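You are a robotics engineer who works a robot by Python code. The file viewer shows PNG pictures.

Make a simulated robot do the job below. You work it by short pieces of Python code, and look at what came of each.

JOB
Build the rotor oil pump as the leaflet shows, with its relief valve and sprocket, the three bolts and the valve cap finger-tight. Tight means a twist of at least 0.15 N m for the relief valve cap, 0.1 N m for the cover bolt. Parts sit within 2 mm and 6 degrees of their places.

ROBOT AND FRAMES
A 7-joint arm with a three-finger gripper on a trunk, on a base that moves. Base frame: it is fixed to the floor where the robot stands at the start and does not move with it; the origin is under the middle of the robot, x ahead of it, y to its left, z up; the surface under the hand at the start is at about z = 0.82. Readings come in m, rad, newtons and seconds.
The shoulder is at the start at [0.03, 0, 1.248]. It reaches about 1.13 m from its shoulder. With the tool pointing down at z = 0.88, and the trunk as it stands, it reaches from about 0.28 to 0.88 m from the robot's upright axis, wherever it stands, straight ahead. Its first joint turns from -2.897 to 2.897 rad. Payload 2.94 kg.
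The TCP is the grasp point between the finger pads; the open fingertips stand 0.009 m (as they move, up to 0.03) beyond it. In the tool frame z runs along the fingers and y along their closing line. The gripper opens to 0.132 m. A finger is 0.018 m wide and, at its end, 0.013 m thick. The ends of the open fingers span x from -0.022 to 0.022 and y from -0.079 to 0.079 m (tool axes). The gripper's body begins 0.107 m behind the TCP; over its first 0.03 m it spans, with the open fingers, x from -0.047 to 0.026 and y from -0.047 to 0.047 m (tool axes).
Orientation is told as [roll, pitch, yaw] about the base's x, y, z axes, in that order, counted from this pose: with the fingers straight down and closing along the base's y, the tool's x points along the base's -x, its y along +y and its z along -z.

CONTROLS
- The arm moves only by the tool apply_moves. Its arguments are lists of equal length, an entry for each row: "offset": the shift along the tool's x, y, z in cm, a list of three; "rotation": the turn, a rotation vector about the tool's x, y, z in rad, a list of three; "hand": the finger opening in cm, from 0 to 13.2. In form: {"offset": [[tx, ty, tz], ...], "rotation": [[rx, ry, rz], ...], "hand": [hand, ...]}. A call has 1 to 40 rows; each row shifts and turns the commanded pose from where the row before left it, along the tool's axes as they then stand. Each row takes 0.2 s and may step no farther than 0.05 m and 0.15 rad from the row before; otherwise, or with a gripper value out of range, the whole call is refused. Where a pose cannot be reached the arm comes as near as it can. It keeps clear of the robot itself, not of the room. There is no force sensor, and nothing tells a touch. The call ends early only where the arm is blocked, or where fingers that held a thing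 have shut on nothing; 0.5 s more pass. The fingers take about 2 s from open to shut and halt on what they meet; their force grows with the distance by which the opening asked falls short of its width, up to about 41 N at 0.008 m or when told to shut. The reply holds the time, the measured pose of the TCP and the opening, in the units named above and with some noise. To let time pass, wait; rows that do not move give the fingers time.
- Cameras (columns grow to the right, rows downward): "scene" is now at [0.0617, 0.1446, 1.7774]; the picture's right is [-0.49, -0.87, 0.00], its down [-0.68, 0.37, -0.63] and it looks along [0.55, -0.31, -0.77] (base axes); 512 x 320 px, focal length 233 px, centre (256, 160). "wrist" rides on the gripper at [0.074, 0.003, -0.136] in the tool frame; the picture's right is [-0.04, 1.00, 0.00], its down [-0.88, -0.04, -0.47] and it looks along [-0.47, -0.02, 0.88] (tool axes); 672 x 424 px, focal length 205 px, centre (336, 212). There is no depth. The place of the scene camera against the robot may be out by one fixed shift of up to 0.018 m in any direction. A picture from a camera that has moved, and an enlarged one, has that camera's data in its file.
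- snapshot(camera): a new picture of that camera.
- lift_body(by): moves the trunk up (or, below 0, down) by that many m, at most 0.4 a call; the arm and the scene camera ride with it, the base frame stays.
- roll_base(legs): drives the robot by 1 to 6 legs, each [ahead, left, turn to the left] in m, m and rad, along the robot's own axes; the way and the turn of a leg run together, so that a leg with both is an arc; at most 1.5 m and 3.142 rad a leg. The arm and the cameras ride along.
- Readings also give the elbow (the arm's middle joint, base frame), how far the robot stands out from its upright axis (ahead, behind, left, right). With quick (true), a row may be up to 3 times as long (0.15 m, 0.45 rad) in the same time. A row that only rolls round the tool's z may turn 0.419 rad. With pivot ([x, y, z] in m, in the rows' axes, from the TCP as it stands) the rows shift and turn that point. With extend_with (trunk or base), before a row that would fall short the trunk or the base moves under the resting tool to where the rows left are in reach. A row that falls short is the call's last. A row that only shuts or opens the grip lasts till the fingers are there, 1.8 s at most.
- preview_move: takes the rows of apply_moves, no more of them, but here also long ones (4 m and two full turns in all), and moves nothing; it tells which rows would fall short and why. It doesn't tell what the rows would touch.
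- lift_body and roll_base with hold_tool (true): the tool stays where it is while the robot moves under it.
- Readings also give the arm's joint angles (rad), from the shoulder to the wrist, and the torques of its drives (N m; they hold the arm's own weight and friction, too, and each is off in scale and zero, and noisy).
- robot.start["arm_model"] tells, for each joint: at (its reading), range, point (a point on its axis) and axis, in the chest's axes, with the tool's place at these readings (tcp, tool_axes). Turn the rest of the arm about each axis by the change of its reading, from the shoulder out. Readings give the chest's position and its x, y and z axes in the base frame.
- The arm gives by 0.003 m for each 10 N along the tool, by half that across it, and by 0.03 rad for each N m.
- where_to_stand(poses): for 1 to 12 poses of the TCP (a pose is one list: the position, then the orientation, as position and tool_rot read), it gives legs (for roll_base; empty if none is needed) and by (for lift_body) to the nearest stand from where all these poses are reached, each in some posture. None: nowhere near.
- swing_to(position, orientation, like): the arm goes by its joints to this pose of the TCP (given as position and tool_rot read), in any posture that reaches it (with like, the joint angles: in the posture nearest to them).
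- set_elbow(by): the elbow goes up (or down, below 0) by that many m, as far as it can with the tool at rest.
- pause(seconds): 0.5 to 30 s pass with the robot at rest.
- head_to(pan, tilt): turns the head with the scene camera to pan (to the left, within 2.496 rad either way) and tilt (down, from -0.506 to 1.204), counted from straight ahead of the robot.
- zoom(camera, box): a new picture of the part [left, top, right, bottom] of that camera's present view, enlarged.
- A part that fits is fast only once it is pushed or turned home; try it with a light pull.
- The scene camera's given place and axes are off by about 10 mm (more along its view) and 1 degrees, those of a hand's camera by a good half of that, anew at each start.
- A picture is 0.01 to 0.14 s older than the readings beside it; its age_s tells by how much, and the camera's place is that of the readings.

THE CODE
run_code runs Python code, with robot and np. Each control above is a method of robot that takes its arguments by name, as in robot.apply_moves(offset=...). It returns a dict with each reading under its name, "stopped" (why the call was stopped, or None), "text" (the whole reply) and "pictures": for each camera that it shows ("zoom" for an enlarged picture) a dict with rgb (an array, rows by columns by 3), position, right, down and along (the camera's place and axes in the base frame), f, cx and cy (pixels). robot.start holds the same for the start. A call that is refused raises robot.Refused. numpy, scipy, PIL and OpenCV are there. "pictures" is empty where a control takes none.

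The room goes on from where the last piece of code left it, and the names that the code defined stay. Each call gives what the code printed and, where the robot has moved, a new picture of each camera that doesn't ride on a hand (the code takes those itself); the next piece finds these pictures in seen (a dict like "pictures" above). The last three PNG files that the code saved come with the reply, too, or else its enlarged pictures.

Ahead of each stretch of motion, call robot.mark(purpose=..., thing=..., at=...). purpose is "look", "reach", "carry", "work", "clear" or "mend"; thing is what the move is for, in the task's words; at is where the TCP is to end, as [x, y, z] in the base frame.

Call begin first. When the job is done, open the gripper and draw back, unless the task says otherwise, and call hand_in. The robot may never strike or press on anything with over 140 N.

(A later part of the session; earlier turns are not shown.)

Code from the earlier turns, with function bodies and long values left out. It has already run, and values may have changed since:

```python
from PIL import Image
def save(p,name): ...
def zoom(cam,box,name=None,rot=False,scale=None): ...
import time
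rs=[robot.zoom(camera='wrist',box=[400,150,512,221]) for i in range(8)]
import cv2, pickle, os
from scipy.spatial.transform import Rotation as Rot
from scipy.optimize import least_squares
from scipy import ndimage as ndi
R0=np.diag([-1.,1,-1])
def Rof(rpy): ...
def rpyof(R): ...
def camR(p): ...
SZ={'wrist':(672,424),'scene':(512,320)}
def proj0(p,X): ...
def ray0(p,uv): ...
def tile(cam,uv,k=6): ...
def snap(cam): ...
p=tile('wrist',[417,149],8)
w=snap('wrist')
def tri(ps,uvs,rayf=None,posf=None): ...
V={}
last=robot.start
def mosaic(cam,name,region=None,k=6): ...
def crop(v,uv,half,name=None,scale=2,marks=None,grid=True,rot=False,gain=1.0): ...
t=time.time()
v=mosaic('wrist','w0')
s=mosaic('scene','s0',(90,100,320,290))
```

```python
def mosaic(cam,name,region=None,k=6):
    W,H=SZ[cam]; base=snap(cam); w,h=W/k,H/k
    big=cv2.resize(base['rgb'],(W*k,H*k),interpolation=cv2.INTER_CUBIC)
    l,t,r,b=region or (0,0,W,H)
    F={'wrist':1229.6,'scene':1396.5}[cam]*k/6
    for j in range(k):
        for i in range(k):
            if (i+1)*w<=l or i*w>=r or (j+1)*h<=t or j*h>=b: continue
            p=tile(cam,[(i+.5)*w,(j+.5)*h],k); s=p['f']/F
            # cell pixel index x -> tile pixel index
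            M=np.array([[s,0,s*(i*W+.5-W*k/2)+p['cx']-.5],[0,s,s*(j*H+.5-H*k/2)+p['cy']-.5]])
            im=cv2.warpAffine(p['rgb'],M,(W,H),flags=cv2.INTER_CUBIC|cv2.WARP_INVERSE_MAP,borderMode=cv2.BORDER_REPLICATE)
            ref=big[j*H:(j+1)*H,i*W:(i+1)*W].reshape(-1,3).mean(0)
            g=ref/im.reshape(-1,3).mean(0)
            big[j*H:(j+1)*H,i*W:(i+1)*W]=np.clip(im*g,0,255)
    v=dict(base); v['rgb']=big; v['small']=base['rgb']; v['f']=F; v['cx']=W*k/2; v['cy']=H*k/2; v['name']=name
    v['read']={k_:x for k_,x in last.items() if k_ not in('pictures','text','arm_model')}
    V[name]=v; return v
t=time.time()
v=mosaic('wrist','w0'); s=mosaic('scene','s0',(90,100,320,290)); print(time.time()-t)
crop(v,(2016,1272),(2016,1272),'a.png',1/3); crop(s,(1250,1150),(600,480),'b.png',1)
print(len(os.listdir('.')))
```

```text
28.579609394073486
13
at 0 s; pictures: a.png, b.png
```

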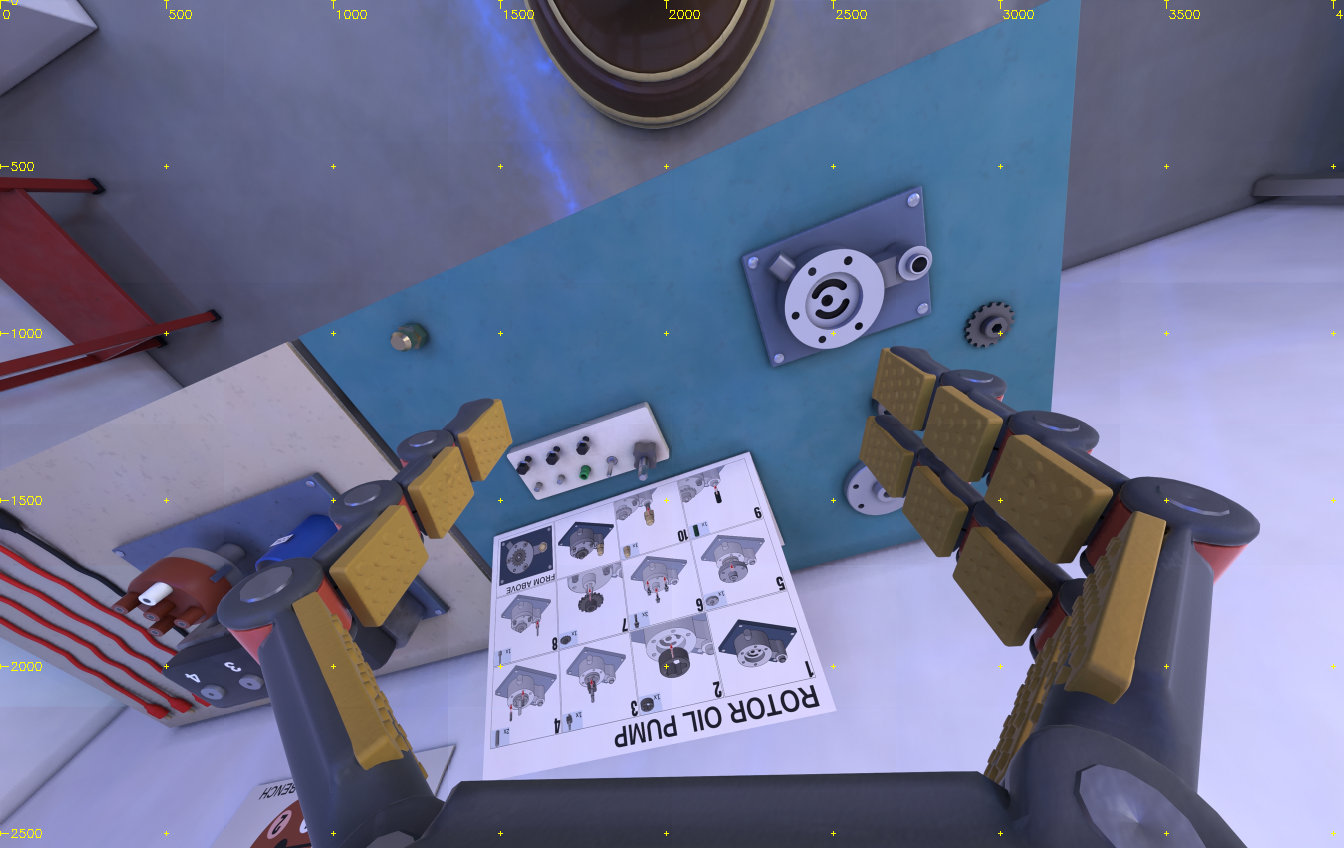

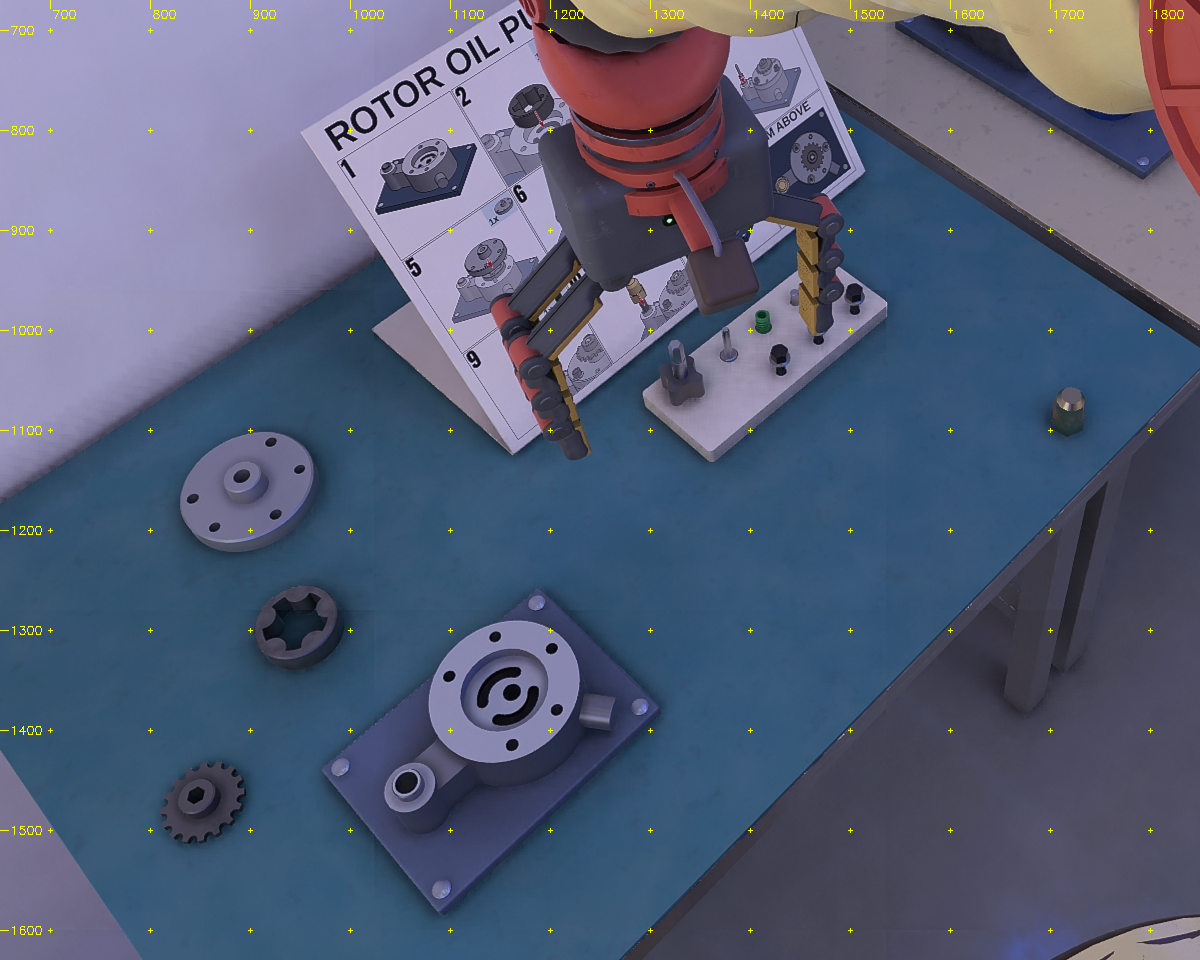

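```python
def gray(v):
    if 'g' not in v: v['g']=cv2.GaussianBlur(v['rgb'],(0,0),0.7)
    return v['g']
def samp(v,uv):
    g=gray(v); uv=np.asarray(uv); sh=uv.shape[:-1]; q=uv.reshape(-1,2)-.5
    x0,y0=np.maximum(np.floor(q.min(0)).astype(int)-3,0); x1,y1=np.ceil(q.max(0)).astype(int)+4
    sub=g[y0:y1,x0:x1].astype(np.float32)
    return np.stack([ndi.map_coordinates(sub[...,c],[q[:,1]-y0,q[:,0]-x0],order=1,mode='nearest') for c in range(3)],-1).reshape(sh+(3,))
def edges(v,P,N,half,sign=0,thr=2.0):
    ts=np.arange(-half-1,half+1.01,0.25)
    I=samp(v,P[:,None,:]+ts[None,:,None]*N[:,None,:])
    G=ndi.gaussian_filter1d(I,3,axis=1,order=1)*4
    S=np.linalg.norm(G,axis=-1)/3**.5 if sign==0 else sign*G.mean(-1)
    out=[];ok=[]
    for i in range(len(P)):
        k=4+np.argmax(S[i,4:-4]); a,b,c=S[i,k-1:k+2]; d=0.5*(a-c)/(a-2*b+c-1e-9)
        ok.append(b>thr and b>=a and b>=c); out.append(P[i]+(ts[k]+.25*np.clip(d,-1,1))*N[i])
    return np.array(out),np.array(ok)
def blob(v,uv,r,sign=1,n=48):
    c=np.array(uv,float); a=np.linspace(0,2*np.pi,n,endpoint=False); N=np.stack([np.cos(a),np.sin(a)],1)
    E,ok=edges(v,c+r*N,N,r*.8,sign)
    for it in range(3):
        (cx,cy),(A,B),an=cv2.fitEllipse(E[ok].astype(np.float32)); an=np.radians(an); Rm=np.array([[np.cos(an),-np.sin(an)],[np.sin(an),np.cos(an)]])
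        P=np.array([cx,cy])+(N*[A/2,B/2])@Rm.T; M=(N*[B,A])@Rm.T; M/=np.linalg.norm(M,axis=1,keepdims=True)
        E,ok=edges(v,P,M,[max(3,r*.3),2.5,1.5][it],sign)
    (cx,cy),(A,B),an=cv2.fitEllipse(E[ok].astype(np.float32))
    return np.array([cx,cy]),(A,B),E[ok]
PO={}  # point observations name -> {view:uv}
def po(n,vn,uv): PO.setdefault(n,{})[vn]=np.array(uv,float)
hw=[(848,260),(812,271),(795,315),(822,339),(859,326),(919,264)]; hs=[(512,745),(557,709),(552,648),(495,636),(449,676),(406,782)]
mk=[];ms=[]
for i,n in enumerate(['h0','h1','h2','h3','h4','valve']):
    c,ab,E=blob(V['w0'],np.array(hw[i])*3,12 if i<5 else 22); po(n,'w0',c); mk+=list(E); print(n,c,ab)
    c,ab,E=blob(V['s0'],np.array(hs[i])+[650,670],6 if i<5 else 11); po(n,'s0',c); ms+=list(E); print(n,c,ab)
crop(V['w0'],(2640,840),(440,290),'a.png',1.5,mk); crop(V['s0'],(1070,1420),(280,180),'b.png',2.4,ms)
a=crop(V['w0'],(1770,1350),(280,160),None,2.4); b=crop(V['s0'],(1420,1040),(168,105),None,4)
Image.fromarray(np.vstack([a,b])).save('c.png')
```

```text
h0 [2544.7827  782.1137] (23.221532821655273, 28.68749237060547)
h0 [1162.2249 1414.9645] (11.171473503112793, 13.16096019744873)
h1 [2436.813   814.9483] (22.785770416259766, 27.01630973815918)
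h1 [1206.8302 1379.8359] (10.723797798156738, 12.42905330657959)
h2 [2386.863   947.0412] (21.74590492248535, 25.13084602355957)
h2 [1201.7927 1318.5736] (10.294239044189453, 12.183785438537598)
h3 [2467.1301 1018.5181] (19.942773818969727, 24.035335540771484)
h3 [1145.2098 1306.8121] (9.886329650878906, 11.939970016479492)
h4 [2576.7139  978.6362] (20.402851104736328, 25.682353973388672)
h4 [1099.2738 1346.364 ] (10.23904037475586, 12.692954063415527)
valve [2758.5942  793.8738] (38.70524978637695, 51.78908920288086)
valve [1056.4154 1452.8538] (19.3913631439209, 24.337549209594727)
at 0 s; pictures: a.png, b.png, c.png
```

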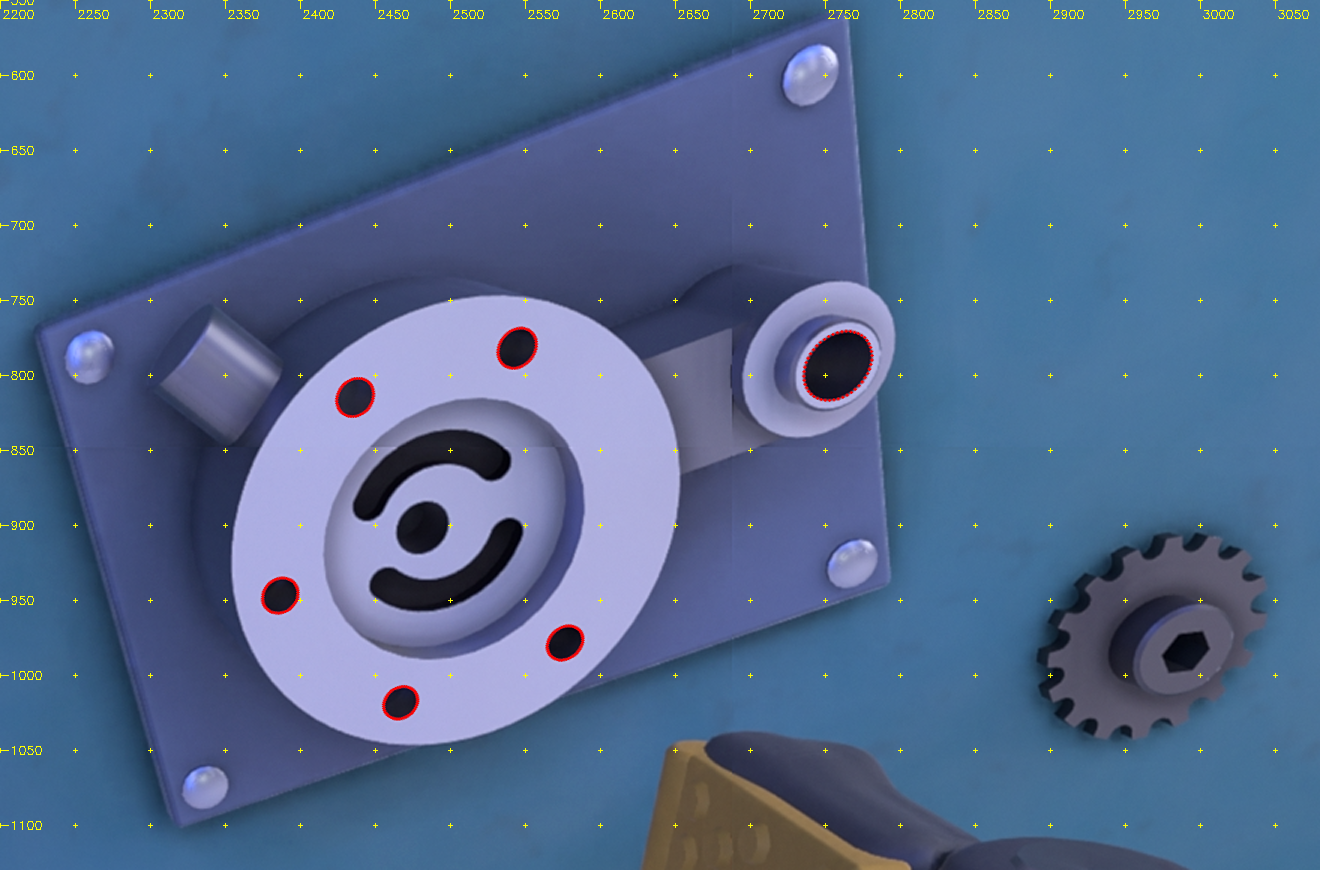

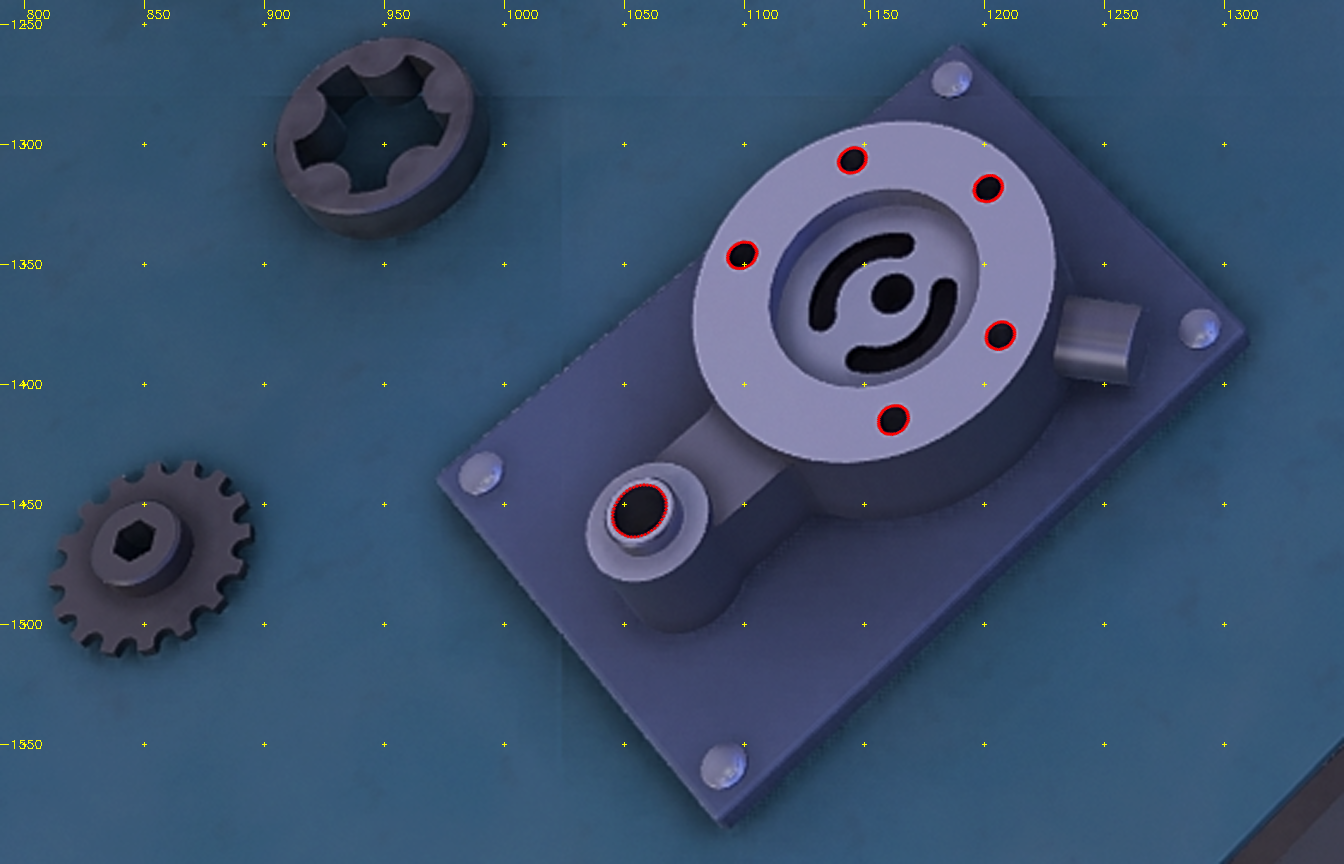

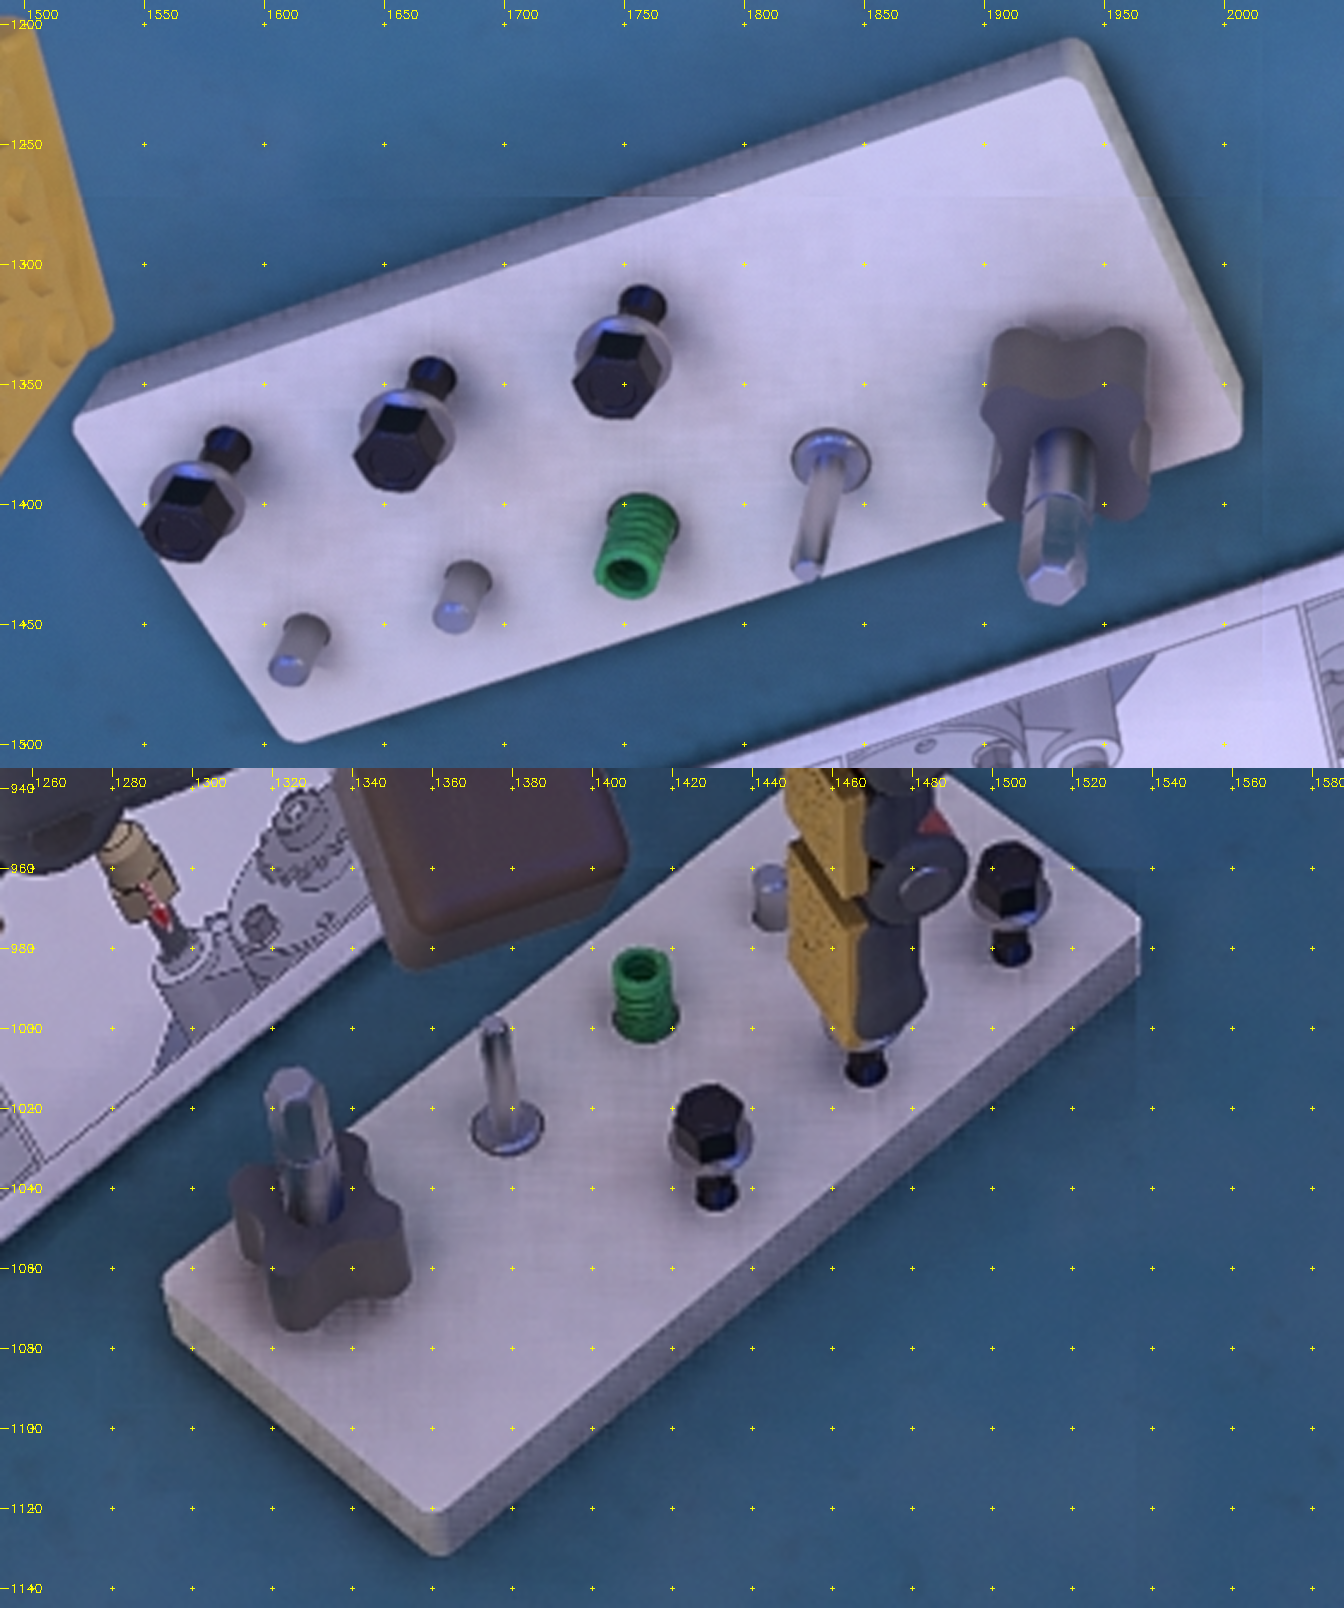

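```python
A=lambda x,y:(2200+x/1.5,550+y/1.5); B=lambda x,y:(790+x/2.4,1240+y/2.4)
for n,a,b in [('r0',(810,75),(723,766)),('r1',(90,357),(1199,328)),('r2',(205,787),(951,79)),('r3',(852,563),(480,472)),('spr',(1186,652),(133,540))]:
    po(n,'w0',A(*a)); po(n,'s0',B(*b))
A=lambda x,y:(1490+x/2.4,1190+y/2.4); B=lambda x,y:(1252+x/4,935+(y-768)/4)
for n,a,b in [('shaft',(1055,583),(294,1087)),('plun',(806,570),(494,1026)),('spring',(627,573),(640,967)),('d1',(453,616),(771,879)),('b1',(614,388),(708,1109)),('b3',(181,533),(1008,865)),('b1h',(642,304),(716,1194)),('b3h',(228,446),(1011,950)),('plh',(831,460),(507,1128))]:
    po(n,'w0',A(*a)); po(n,'s0',B(*b))
for n,a,b in [('cap',(400,341),(1071,395)),('L0',(750,452),(513,454)),('L1',(836,711),(300,132)),('L2',(493,537),(865,172))]:
    po(n,'w0',np.array(a)*3); po(n,'s0',np.array(b)+[650,670])
names=list(PO); X0=np.array([tri([V['w0'],V['s0']],[PO[n]['w0'],PO[n]['s0']])[0] for n in names])
def cpose(v,d): 
    R=camR(v); return v['position']+R@d[:3], R@Rot.from_rotvec(d[3:]).as_matrix()
def pj(v,o,R,X):
    c=(np.asarray(X,float)-o)@R; return np.stack([v['f']*c[...,0]/c[...,2]+v['cx'],v['f']*c[...,1]/c[...,2]+v['cy']],-1)
def res(x):
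    X=x[12:].reshape(-1,3); r=[x[:3]/.005,x[3:6]/.01,x[6:9]/.015,x[9:12]/.017]
    for vn,d in(('w0',x[:6]),('s0',x[6:12])):
        e=pj(V[vn],*cpose(V[vn],d),X)-np.array([PO[n][vn] for n in names]); e[:6]*=5; e[-4:]/=2; r.append(e.ravel())
    Z=dict(zip(names,X[:,2]))
    for g in (['h0','h1','h2','h3','h4'],['r0','r1','r2','r3'],['b1h','b3h','plh'],['b1','b3'],['L0','L2']):
        z=np.array([Z[n] for n in g]); r.append((z-z.mean())/.0002)
    r.append([(Z['L0']-.823)/.005])
    return np.concatenate(r)
sol=least_squares(res,np.r_[np.zeros(12),X0.ravel()]); print(sol.cost,sol.x[:12])
P=dict(zip(names,sol.x[12:].reshape(-1,3)))
for n in names: print(n,P[n])
MOUNT={'wrist':sol.x[:6].copy(),'scene':sol.x[6:12].copy()}
def cam(v): return v['pose'] if 'pose' in v else cpose(v,MOUNT[v['cam']])
def proj(v,X): return pj(v,*cam(v),X)
def ray(v,uv):
    uv=np.asarray(uv,float); o,R=cam(v)
    d=np.stack([(uv[...,0]-v['cx'])/v['f'],(uv[...,1]-v['cy'])/v['f'],np.ones(uv.shape[:-1])],-1)@R.T
    return d/np.linalg.norm(d,axis=-1,keepdims=True)
def onz(v,uv,z):
    o,R=cam(v); d=ray(v,uv); return o+d*((z-o[2])/d[...,2])[...,None]
def ortho(v,c,z,half,res=0.0001,name=None,marks=None,gain=1):
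    n=int(2*half/res); g=(np.arange(n)+.5)*res-half
    X=np.stack([c[0]-g[:,None]+0*g[None,:],c[1]-g[None,:]+0*g[:,None],np.full((n,n),z)],-1)  # up=+x, left=+y
    uv=(proj(v,X)-.5).astype(np.float32); im=cv2.remap(v['rgb'],uv[...,0],uv[...,1],cv2.INTER_CUBIC)
    if gain!=1: im=(255*(im/255.)**(1/gain)).astype(np.uint8)
    if marks is not None:
        for m in marks: cv2.circle(im,(int(((c[1]-m[1]+half)/res-.5)*16),int(((c[0]-m[0]+half)/res-.5)*16)),14,(255,0,0),-1,cv2.LINE_AA,4)
    if name: Image.fromarray(im).save(name)
    return im
print('outer',onz(V['s0'],(946,1292),.845),'cover',onz(V['s0'],(892,1146),.85))
ortho(V['s0'],(.65,.05),.84,.45,.0008,'a.png')
```

```text
5.343079223419666 [-0.0015 -0.0011  0.0026 -0.0048 -0.0029 -0.0008 -0.0107 -0.0005 -0.0132 -0.0025 -0.0055 -0.0057]
h0 [0.4892 0.2053 0.8751]
h1 [0.498  0.1707 0.8751]
h2 [0.5418 0.1584 0.8751]
h3 [0.5691 0.1902 0.8751]
h4 [0.5561 0.2274 0.8751]
valve [0.495  0.2736 0.8815]
r0 [0.4393 0.2798 0.8316]
r1 [0.4928 0.1186 0.8316]
r2 [0.6046 0.1557 0.8316]
r3 [0.5512 0.3168 0.8316]
spr [0.5773 0.4076 0.8349]
shaft [ 0.7236 -0.0161  0.9052]
plun [ 0.7498 -0.0675  0.8625]
spring [ 0.7498 -0.1013  0.8616]
d1 [ 0.7672 -0.1401  0.8495]
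b1 [ 0.7074 -0.0969  0.8642]
b3 [ 0.7355 -0.1816  0.8642]
b1h [ 0.7068 -0.097   0.8357]
b3h [ 0.7351 -0.1816  0.8357]
plh [ 0.7433 -0.0655  0.8357]
cap [ 0.5564 -0.2849  0.8573]
L0 [0.7442 0.1279 0.8247]
L1 [0.8915 0.1794 1.0861]
L2 [ 0.8883 -0.2745  0.8247]
outer [0.6665 0.3151 0.845 ] cover [0.8075 0.3211 0.85  ]
at 0 s; pictures: a.png
```

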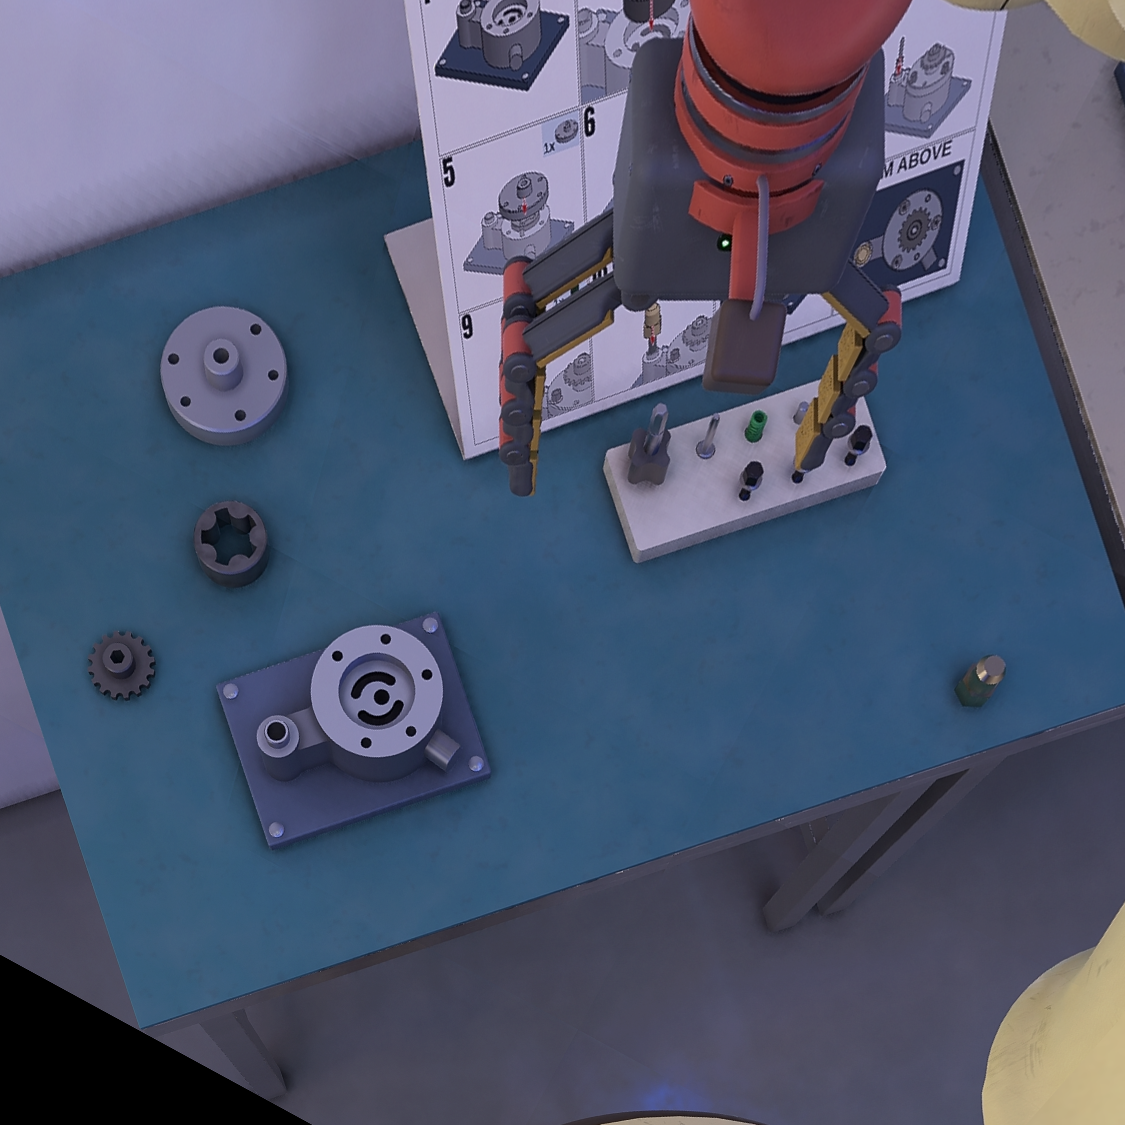

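```python
print(robot.where_to_stand(poses=[[.81,.32,.86,0,0,.3],[.81,.32,.97,0,0,.3],[.78,-.18,.87,0,0,.3],[.78,-.18,.97,0,0,.3],[.53,.2,.9,0,0,0],[.53,.2,1.02,0,0,0],[.556,-.285,.86,0,0,0]])['text'])
a=crop(V['w0'],(1420,1330),(165,150),None,4); b=crop(V['w0'],(2720,1260),(165,240),None,4)
Image.fromarray(a).save('a.png');Image.fromarray(b[:1000]).save('b.png');Image.fromarray(b[700:]).save('c.png')
```

```text
legs: [[0.15, 0.075, 0.0]]
by: 0.0
at 0 s; pictures: scene, a.png, b.png, c.png
```

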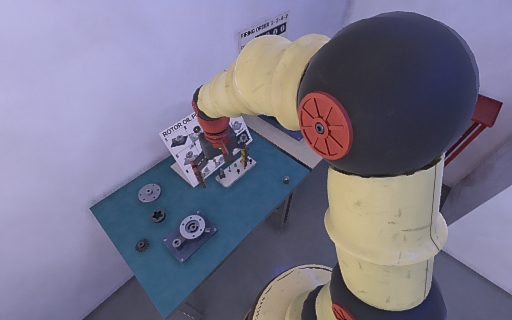

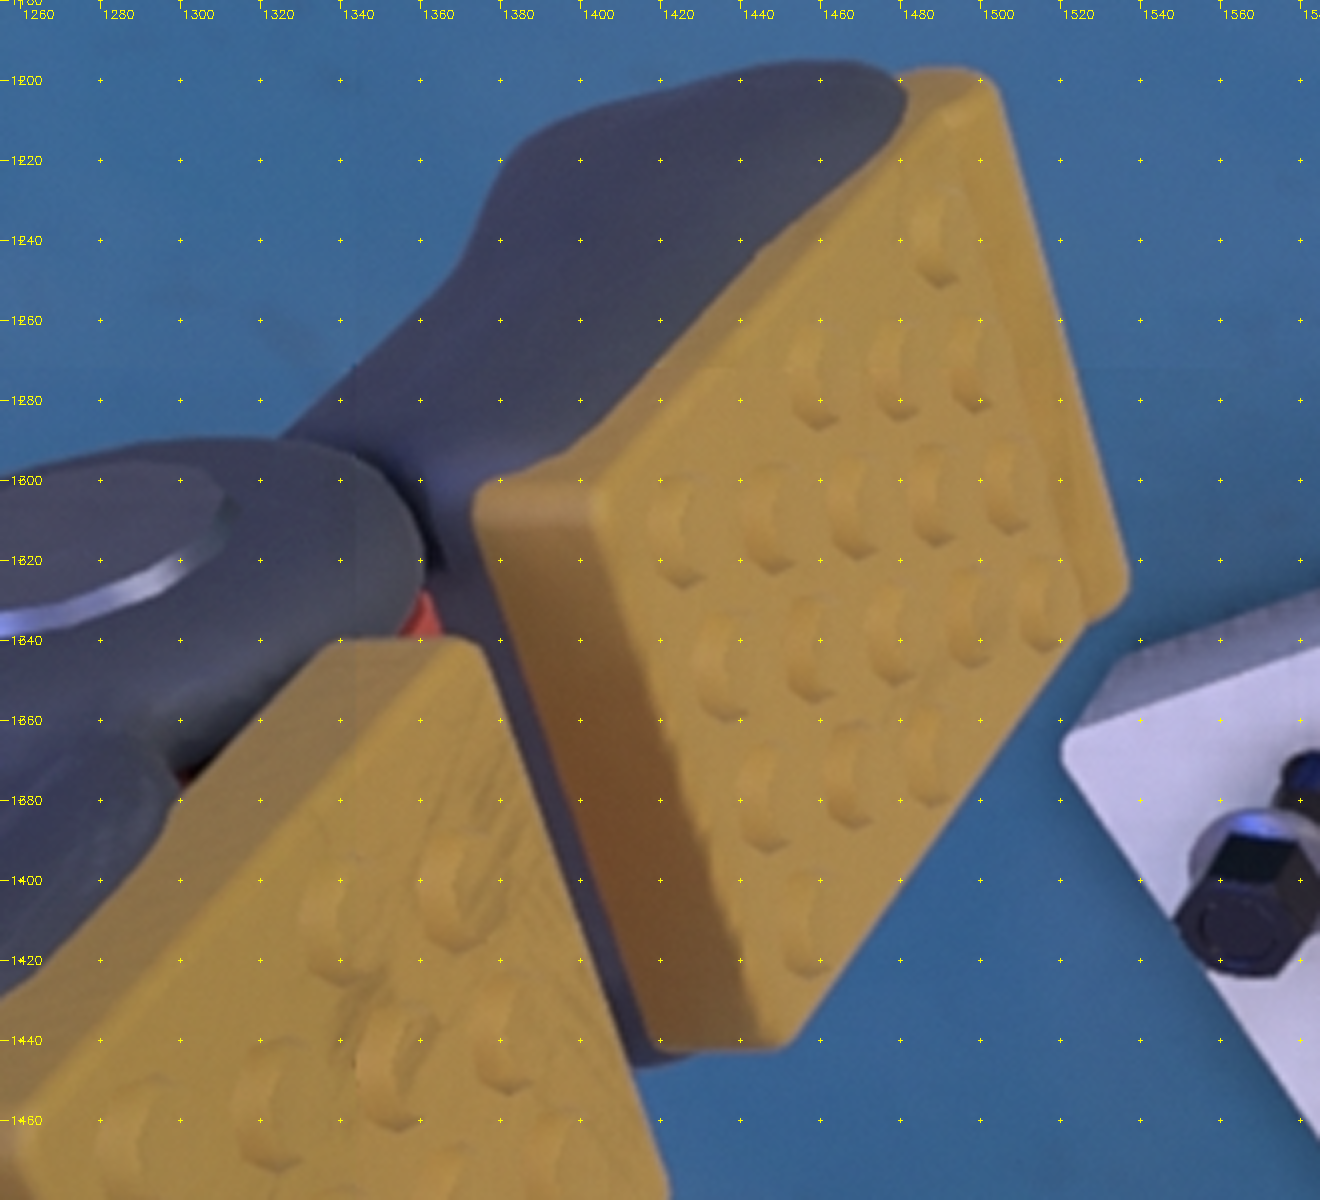

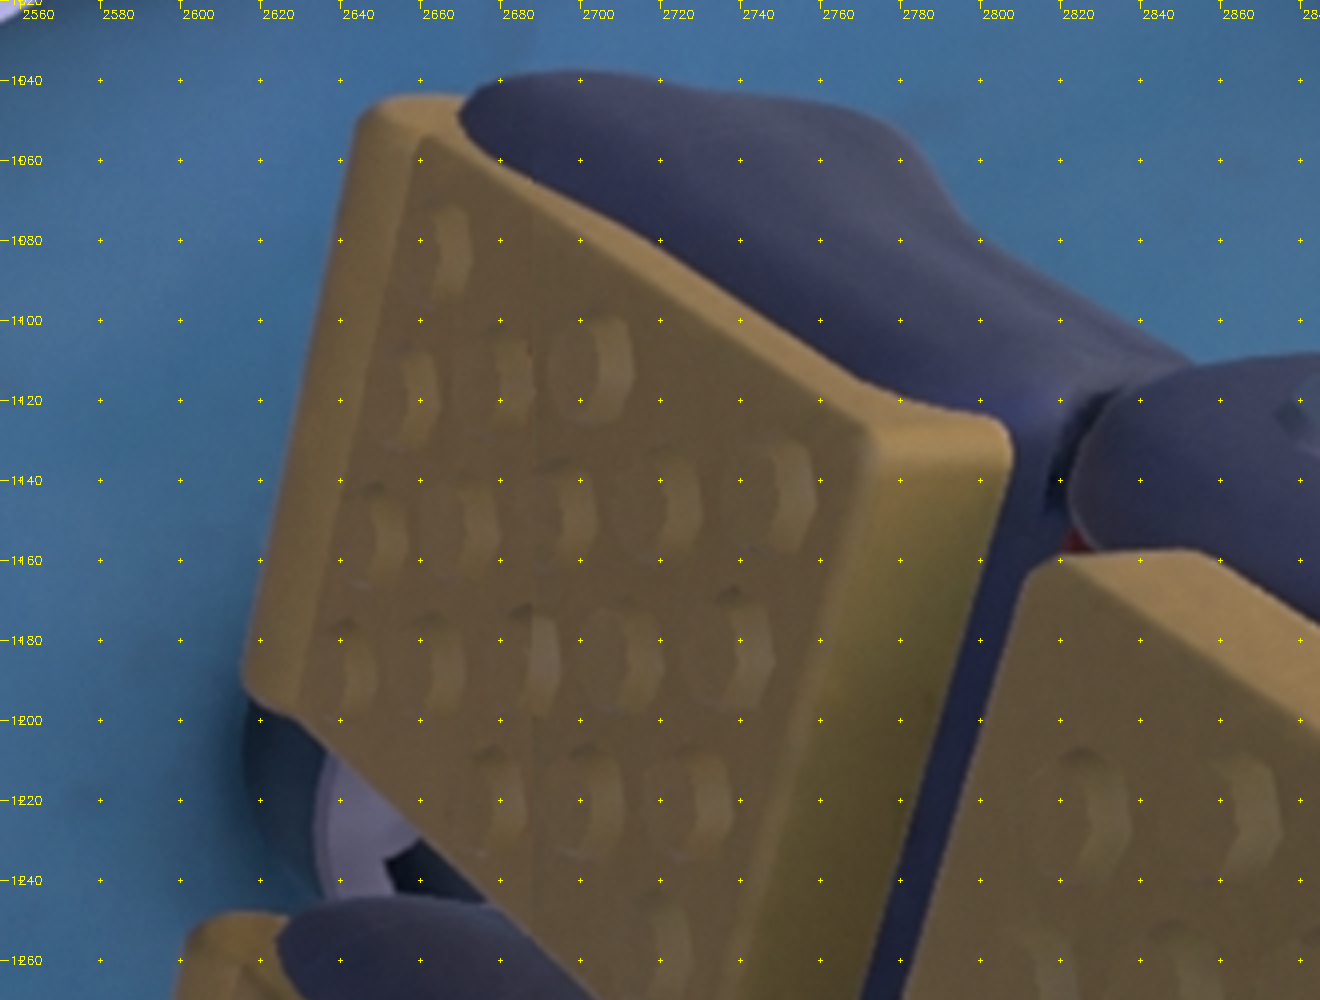

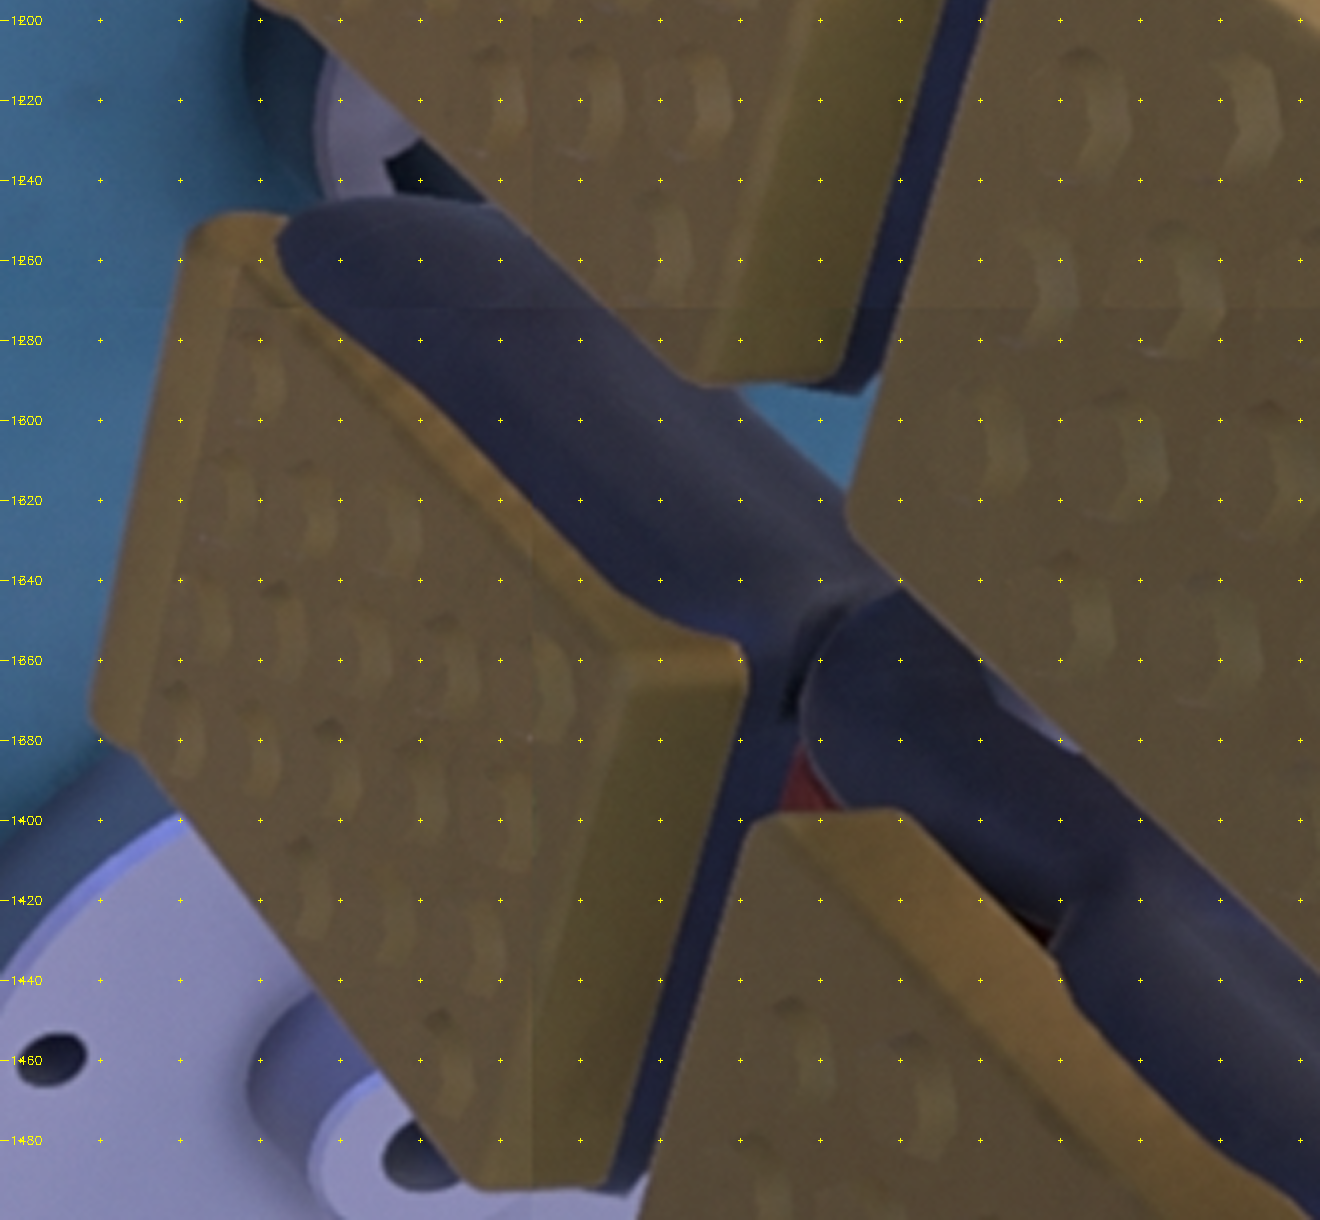

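```python
v=V['w0']; Rt=Rof(v['read']['tool_rot']); pt=np.array(v['read']['position'])
NOM_t=Rt.T@(v['position']-pt); NOM_R=Rt.T@camR(v); print(NOM_t,NOM_R.T)
def mount(d=None):
    d=MOUNT['wrist'] if d is None else d
    return NOM_t+NOM_R@d[:3], NOM_R@Rot.from_rotvec(d[3:]).as_matrix()
def tray(uv,d=None):
    uv=np.asarray(uv,float); o,R=mount(d); r=np.stack([(uv[...,0]-2016)/1229.6,(uv[...,1]-1272)/1229.6,np.ones(uv.shape[:-1])],-1)@R.T; return o,r
def ton(uv,ax,val,d=None):
    o,r=tray(uv,d); return o+r*((val-o[ax])/r[...,ax])[...,None]
PAD0={'T':[(1403.75,1302.5),(1448,1443),(1492.5,1208.75),(1527,1335.5),(1503.75,1198),(1538.25,1328)],
'A':[(2773.75,1128),(2729.5,1292),(2660,1053.75),(2629.5,1199.5),(2645,1046.25),(2614.5,1192)],
'B':[(2711.25,1359.5),(2674.5,1493),(2615.5,1261.25),(2588.75,1383.25),(2602.5,1251.25),(2576.75,1376.25)]}
for k,s in(('T',-1),('A',1),('B',1)): print(k,'\n',ton(PAD0[k],1,s*.066)*1000)
def rel(p0,R0_,p1,R1): return (R0_.T@(np.array(p1)-p0)*100).tolist(),Rot.from_matrix(R0_.T@R1).as_rotvec().tolist()
for tgt in ([.81,.32,.86],[.81,.32,.97],[.78,-.18,.87],[.78,-.18,.98]):
    o,r=rel(pt,Rt,tgt,Rof([0,0,.3])); print(tgt,robot.preview_move(offset=[o],rotation=[r],hand=[8])['text'])
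```

```text
[ 0.0736  0.0023 -0.1359] [[-0.045   0.999  -0.0014]
 [-0.8788 -0.0403 -0.4755]
 [-0.475  -0.0201  0.8797]]
T 
 [[ 12.1269 -66.     -22.2361]
 [ -5.6892 -66.     -22.5911]
 [ 11.3321 -66.       1.8979]
 [ -6.6876 -66.       1.7397]
 [ 11.0934 -66.       5.4704]
 [ -7.7085 -66.       5.276 ]]
A 
 [[ 29.2456  66.     -31.072 ]
 [ 12.4601  66.     -31.0188]
 [ 28.7491  66.      -9.2539]
 [ 11.9739  66.      -9.3837]
 [ 28.4486  66.      -5.8834]
 [ 11.2239  66.      -5.8034]]
B 
 [[  4.8022  66.     -30.9888]
 [-11.9465  66.     -30.8158]
 [  4.1012  66.      -9.2105]
 [-12.7237  66.      -9.0467]
 [  3.6303  66.      -5.8586]
 [-13.8102  66.      -5.8808]]
[0.81, 0.32, 0.86] every row is in reach
[0.81, 0.32, 0.97] every row is in reach
[0.78, -0.18, 0.87] every row is in reach
[0.78, -0.18, 0.98] every row is in reach
at 0 s; pictures: scene
```

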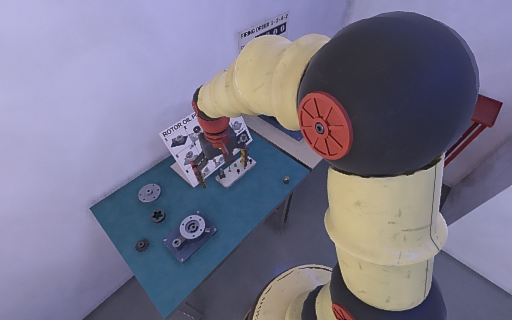

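```python
def padpts(g):
    s,hw,zp,zl,zt,yf,yt=g; out={}
    for k,x,sg in(('T',0,-1),('A',s,1),('B',-s,1)):
        out[k]=np.array([[x+hw,sg*yf,zp],[x-hw,sg*yf,zp],[x+hw,sg*yf,zl],[x-hw,sg*yf,zl],[x+hw,sg*yt,zt],[x-hw,sg*yt,zt]])
    return out
def padres(d,g):
    o,R=mount(d); Q=padpts(g)
    r=[(pj(V['w0'],o,R,Q[k])-np.array(PAD0[k])).ravel()/1.5 for k in Q]
    r.append([(g[1]-.009)/.0003,(g[0]+g[1]-.022)/.0003,(g[4]-.0085)/.0007,(g[5]-.066)/.0005,(g[6]-.0655)/.001])
    return np.concatenate(r)
G0=[.013,.009,-.02,.006,.009,.066,.065]
sol=least_squares(lambda x:np.r_[padres(x[:6],x[6:]),x[:3]/.005,x[3:6]/.01],np.r_[np.zeros(6),G0])
print(sol.cost,sol.x*1000); print(np.sqrt(np.diag(np.linalg.inv(sol.jac.T@sol.jac)))*1000); print(mount(sol.x[:6])[0])
sol2=least_squares(lambda x:np.r_[padres(x[7:13],x[:7]),res(x[7:])],np.r_[G0,np.zeros(12),X0.ravel()])
print(sol2.cost,sol2.x[:19]*1000); print(mount(sol2.x[7:13])[0])
P=dict(zip(names,sol2.x[19:].reshape(-1,3)))
for n in names: print(n,P[n])
MOUNT={'wrist':sol2.x[7:13].copy(),'scene':sol2.x[13:19].copy()}
print('outer',onz(V['s0'],(946,1292),.845),'cover',onz(V['s0'],(892,1146),.85))
```

```text
19.48021820064435 [ -4.8076   0.6766  13.2312   7.0152   1.7374  -1.7247  12.8596   8.8197 -16.4223   6.2679   8.278   66.588   65.7396]
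[0.6097 0.6296 1.0732 3.53   3.5608 0.6369 0.091  0.0656 0.7414 0.7276 0.6934 0.3947 0.4027]
[ 0.0669 -0.0028 -0.1246]
26.42348803334128 [ 12.8704   8.8311 -16.3059   6.326    8.2559  66.6054  65.6895  -4.4857   0.0452  13.2734   2.7592  -0.1135  -1.6125 -11.0506  -3.4489   3.969   -8.9033
  -5.7574  -7.2926]
[ 0.0675 -0.0024 -0.1242]
h0 [0.491  0.2015 0.8705]
h1 [0.4998 0.1672 0.8703]
h2 [0.5431 0.1551 0.8703]
h3 [0.57   0.1865 0.8703]
h4 [0.5571 0.2234 0.8703]
valve [0.4966 0.269  0.8771]
r0 [0.4412 0.2754 0.8278]
r1 [0.4943 0.1157 0.8277]
r2 [0.6046 0.1524 0.8277]
r3 [0.5518 0.3119 0.8278]
spr [0.5775 0.4018 0.8309]
shaft [ 0.7227 -0.0172  0.8996]
plun [ 0.7469 -0.0673  0.8591]
spring [ 0.751  -0.1022  0.8525]
d1 [ 0.7686 -0.1409  0.8399]
b1 [ 0.7085 -0.0977  0.856 ]
b3 [ 0.7363 -0.1816  0.856 ]
b1h [ 0.7071 -0.0975  0.8286]
b3h [ 0.7351 -0.1812  0.8286]
plh [ 0.7431 -0.0662  0.8286]
cap [ 0.5584 -0.284   0.851 ]
L0 [0.7409 0.1249 0.8223]
L1 [0.8907 0.1761 1.0766]
L2 [ 0.8815 -0.2694  0.8223]
outer [0.6629 0.3096 0.845 ] cover [0.801  0.3156 0.85  ]
at 0 s; pictures: none, as the robot has not moved
```

```python
src=np.float32([[836,711],[483,782],[493,537],[750,452]])*3
Wl,Hl=4190,3000
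Hm=cv2.getPerspectiveTransform(src,np.float32([[0,0],[Wl,0],[Wl,Hl],[0,Hl]]))
LF={'rgb':cv2.warpPerspective(V['w0']['rgb'],Hm,(Wl,Hl),flags=cv2.INTER_CUBIC)}
crop(LF,(2095,1500),(2095,1500),'a.png',.32)
crop(LF,(2095,850),(1000,450),'b.png',.7,gain=1.6)
crop(LF,(3550,2500),(520,420),'c.png',1.3,gain=1.3)
```

```text
at 0 s; pictures: a.png, b.png, c.png
```

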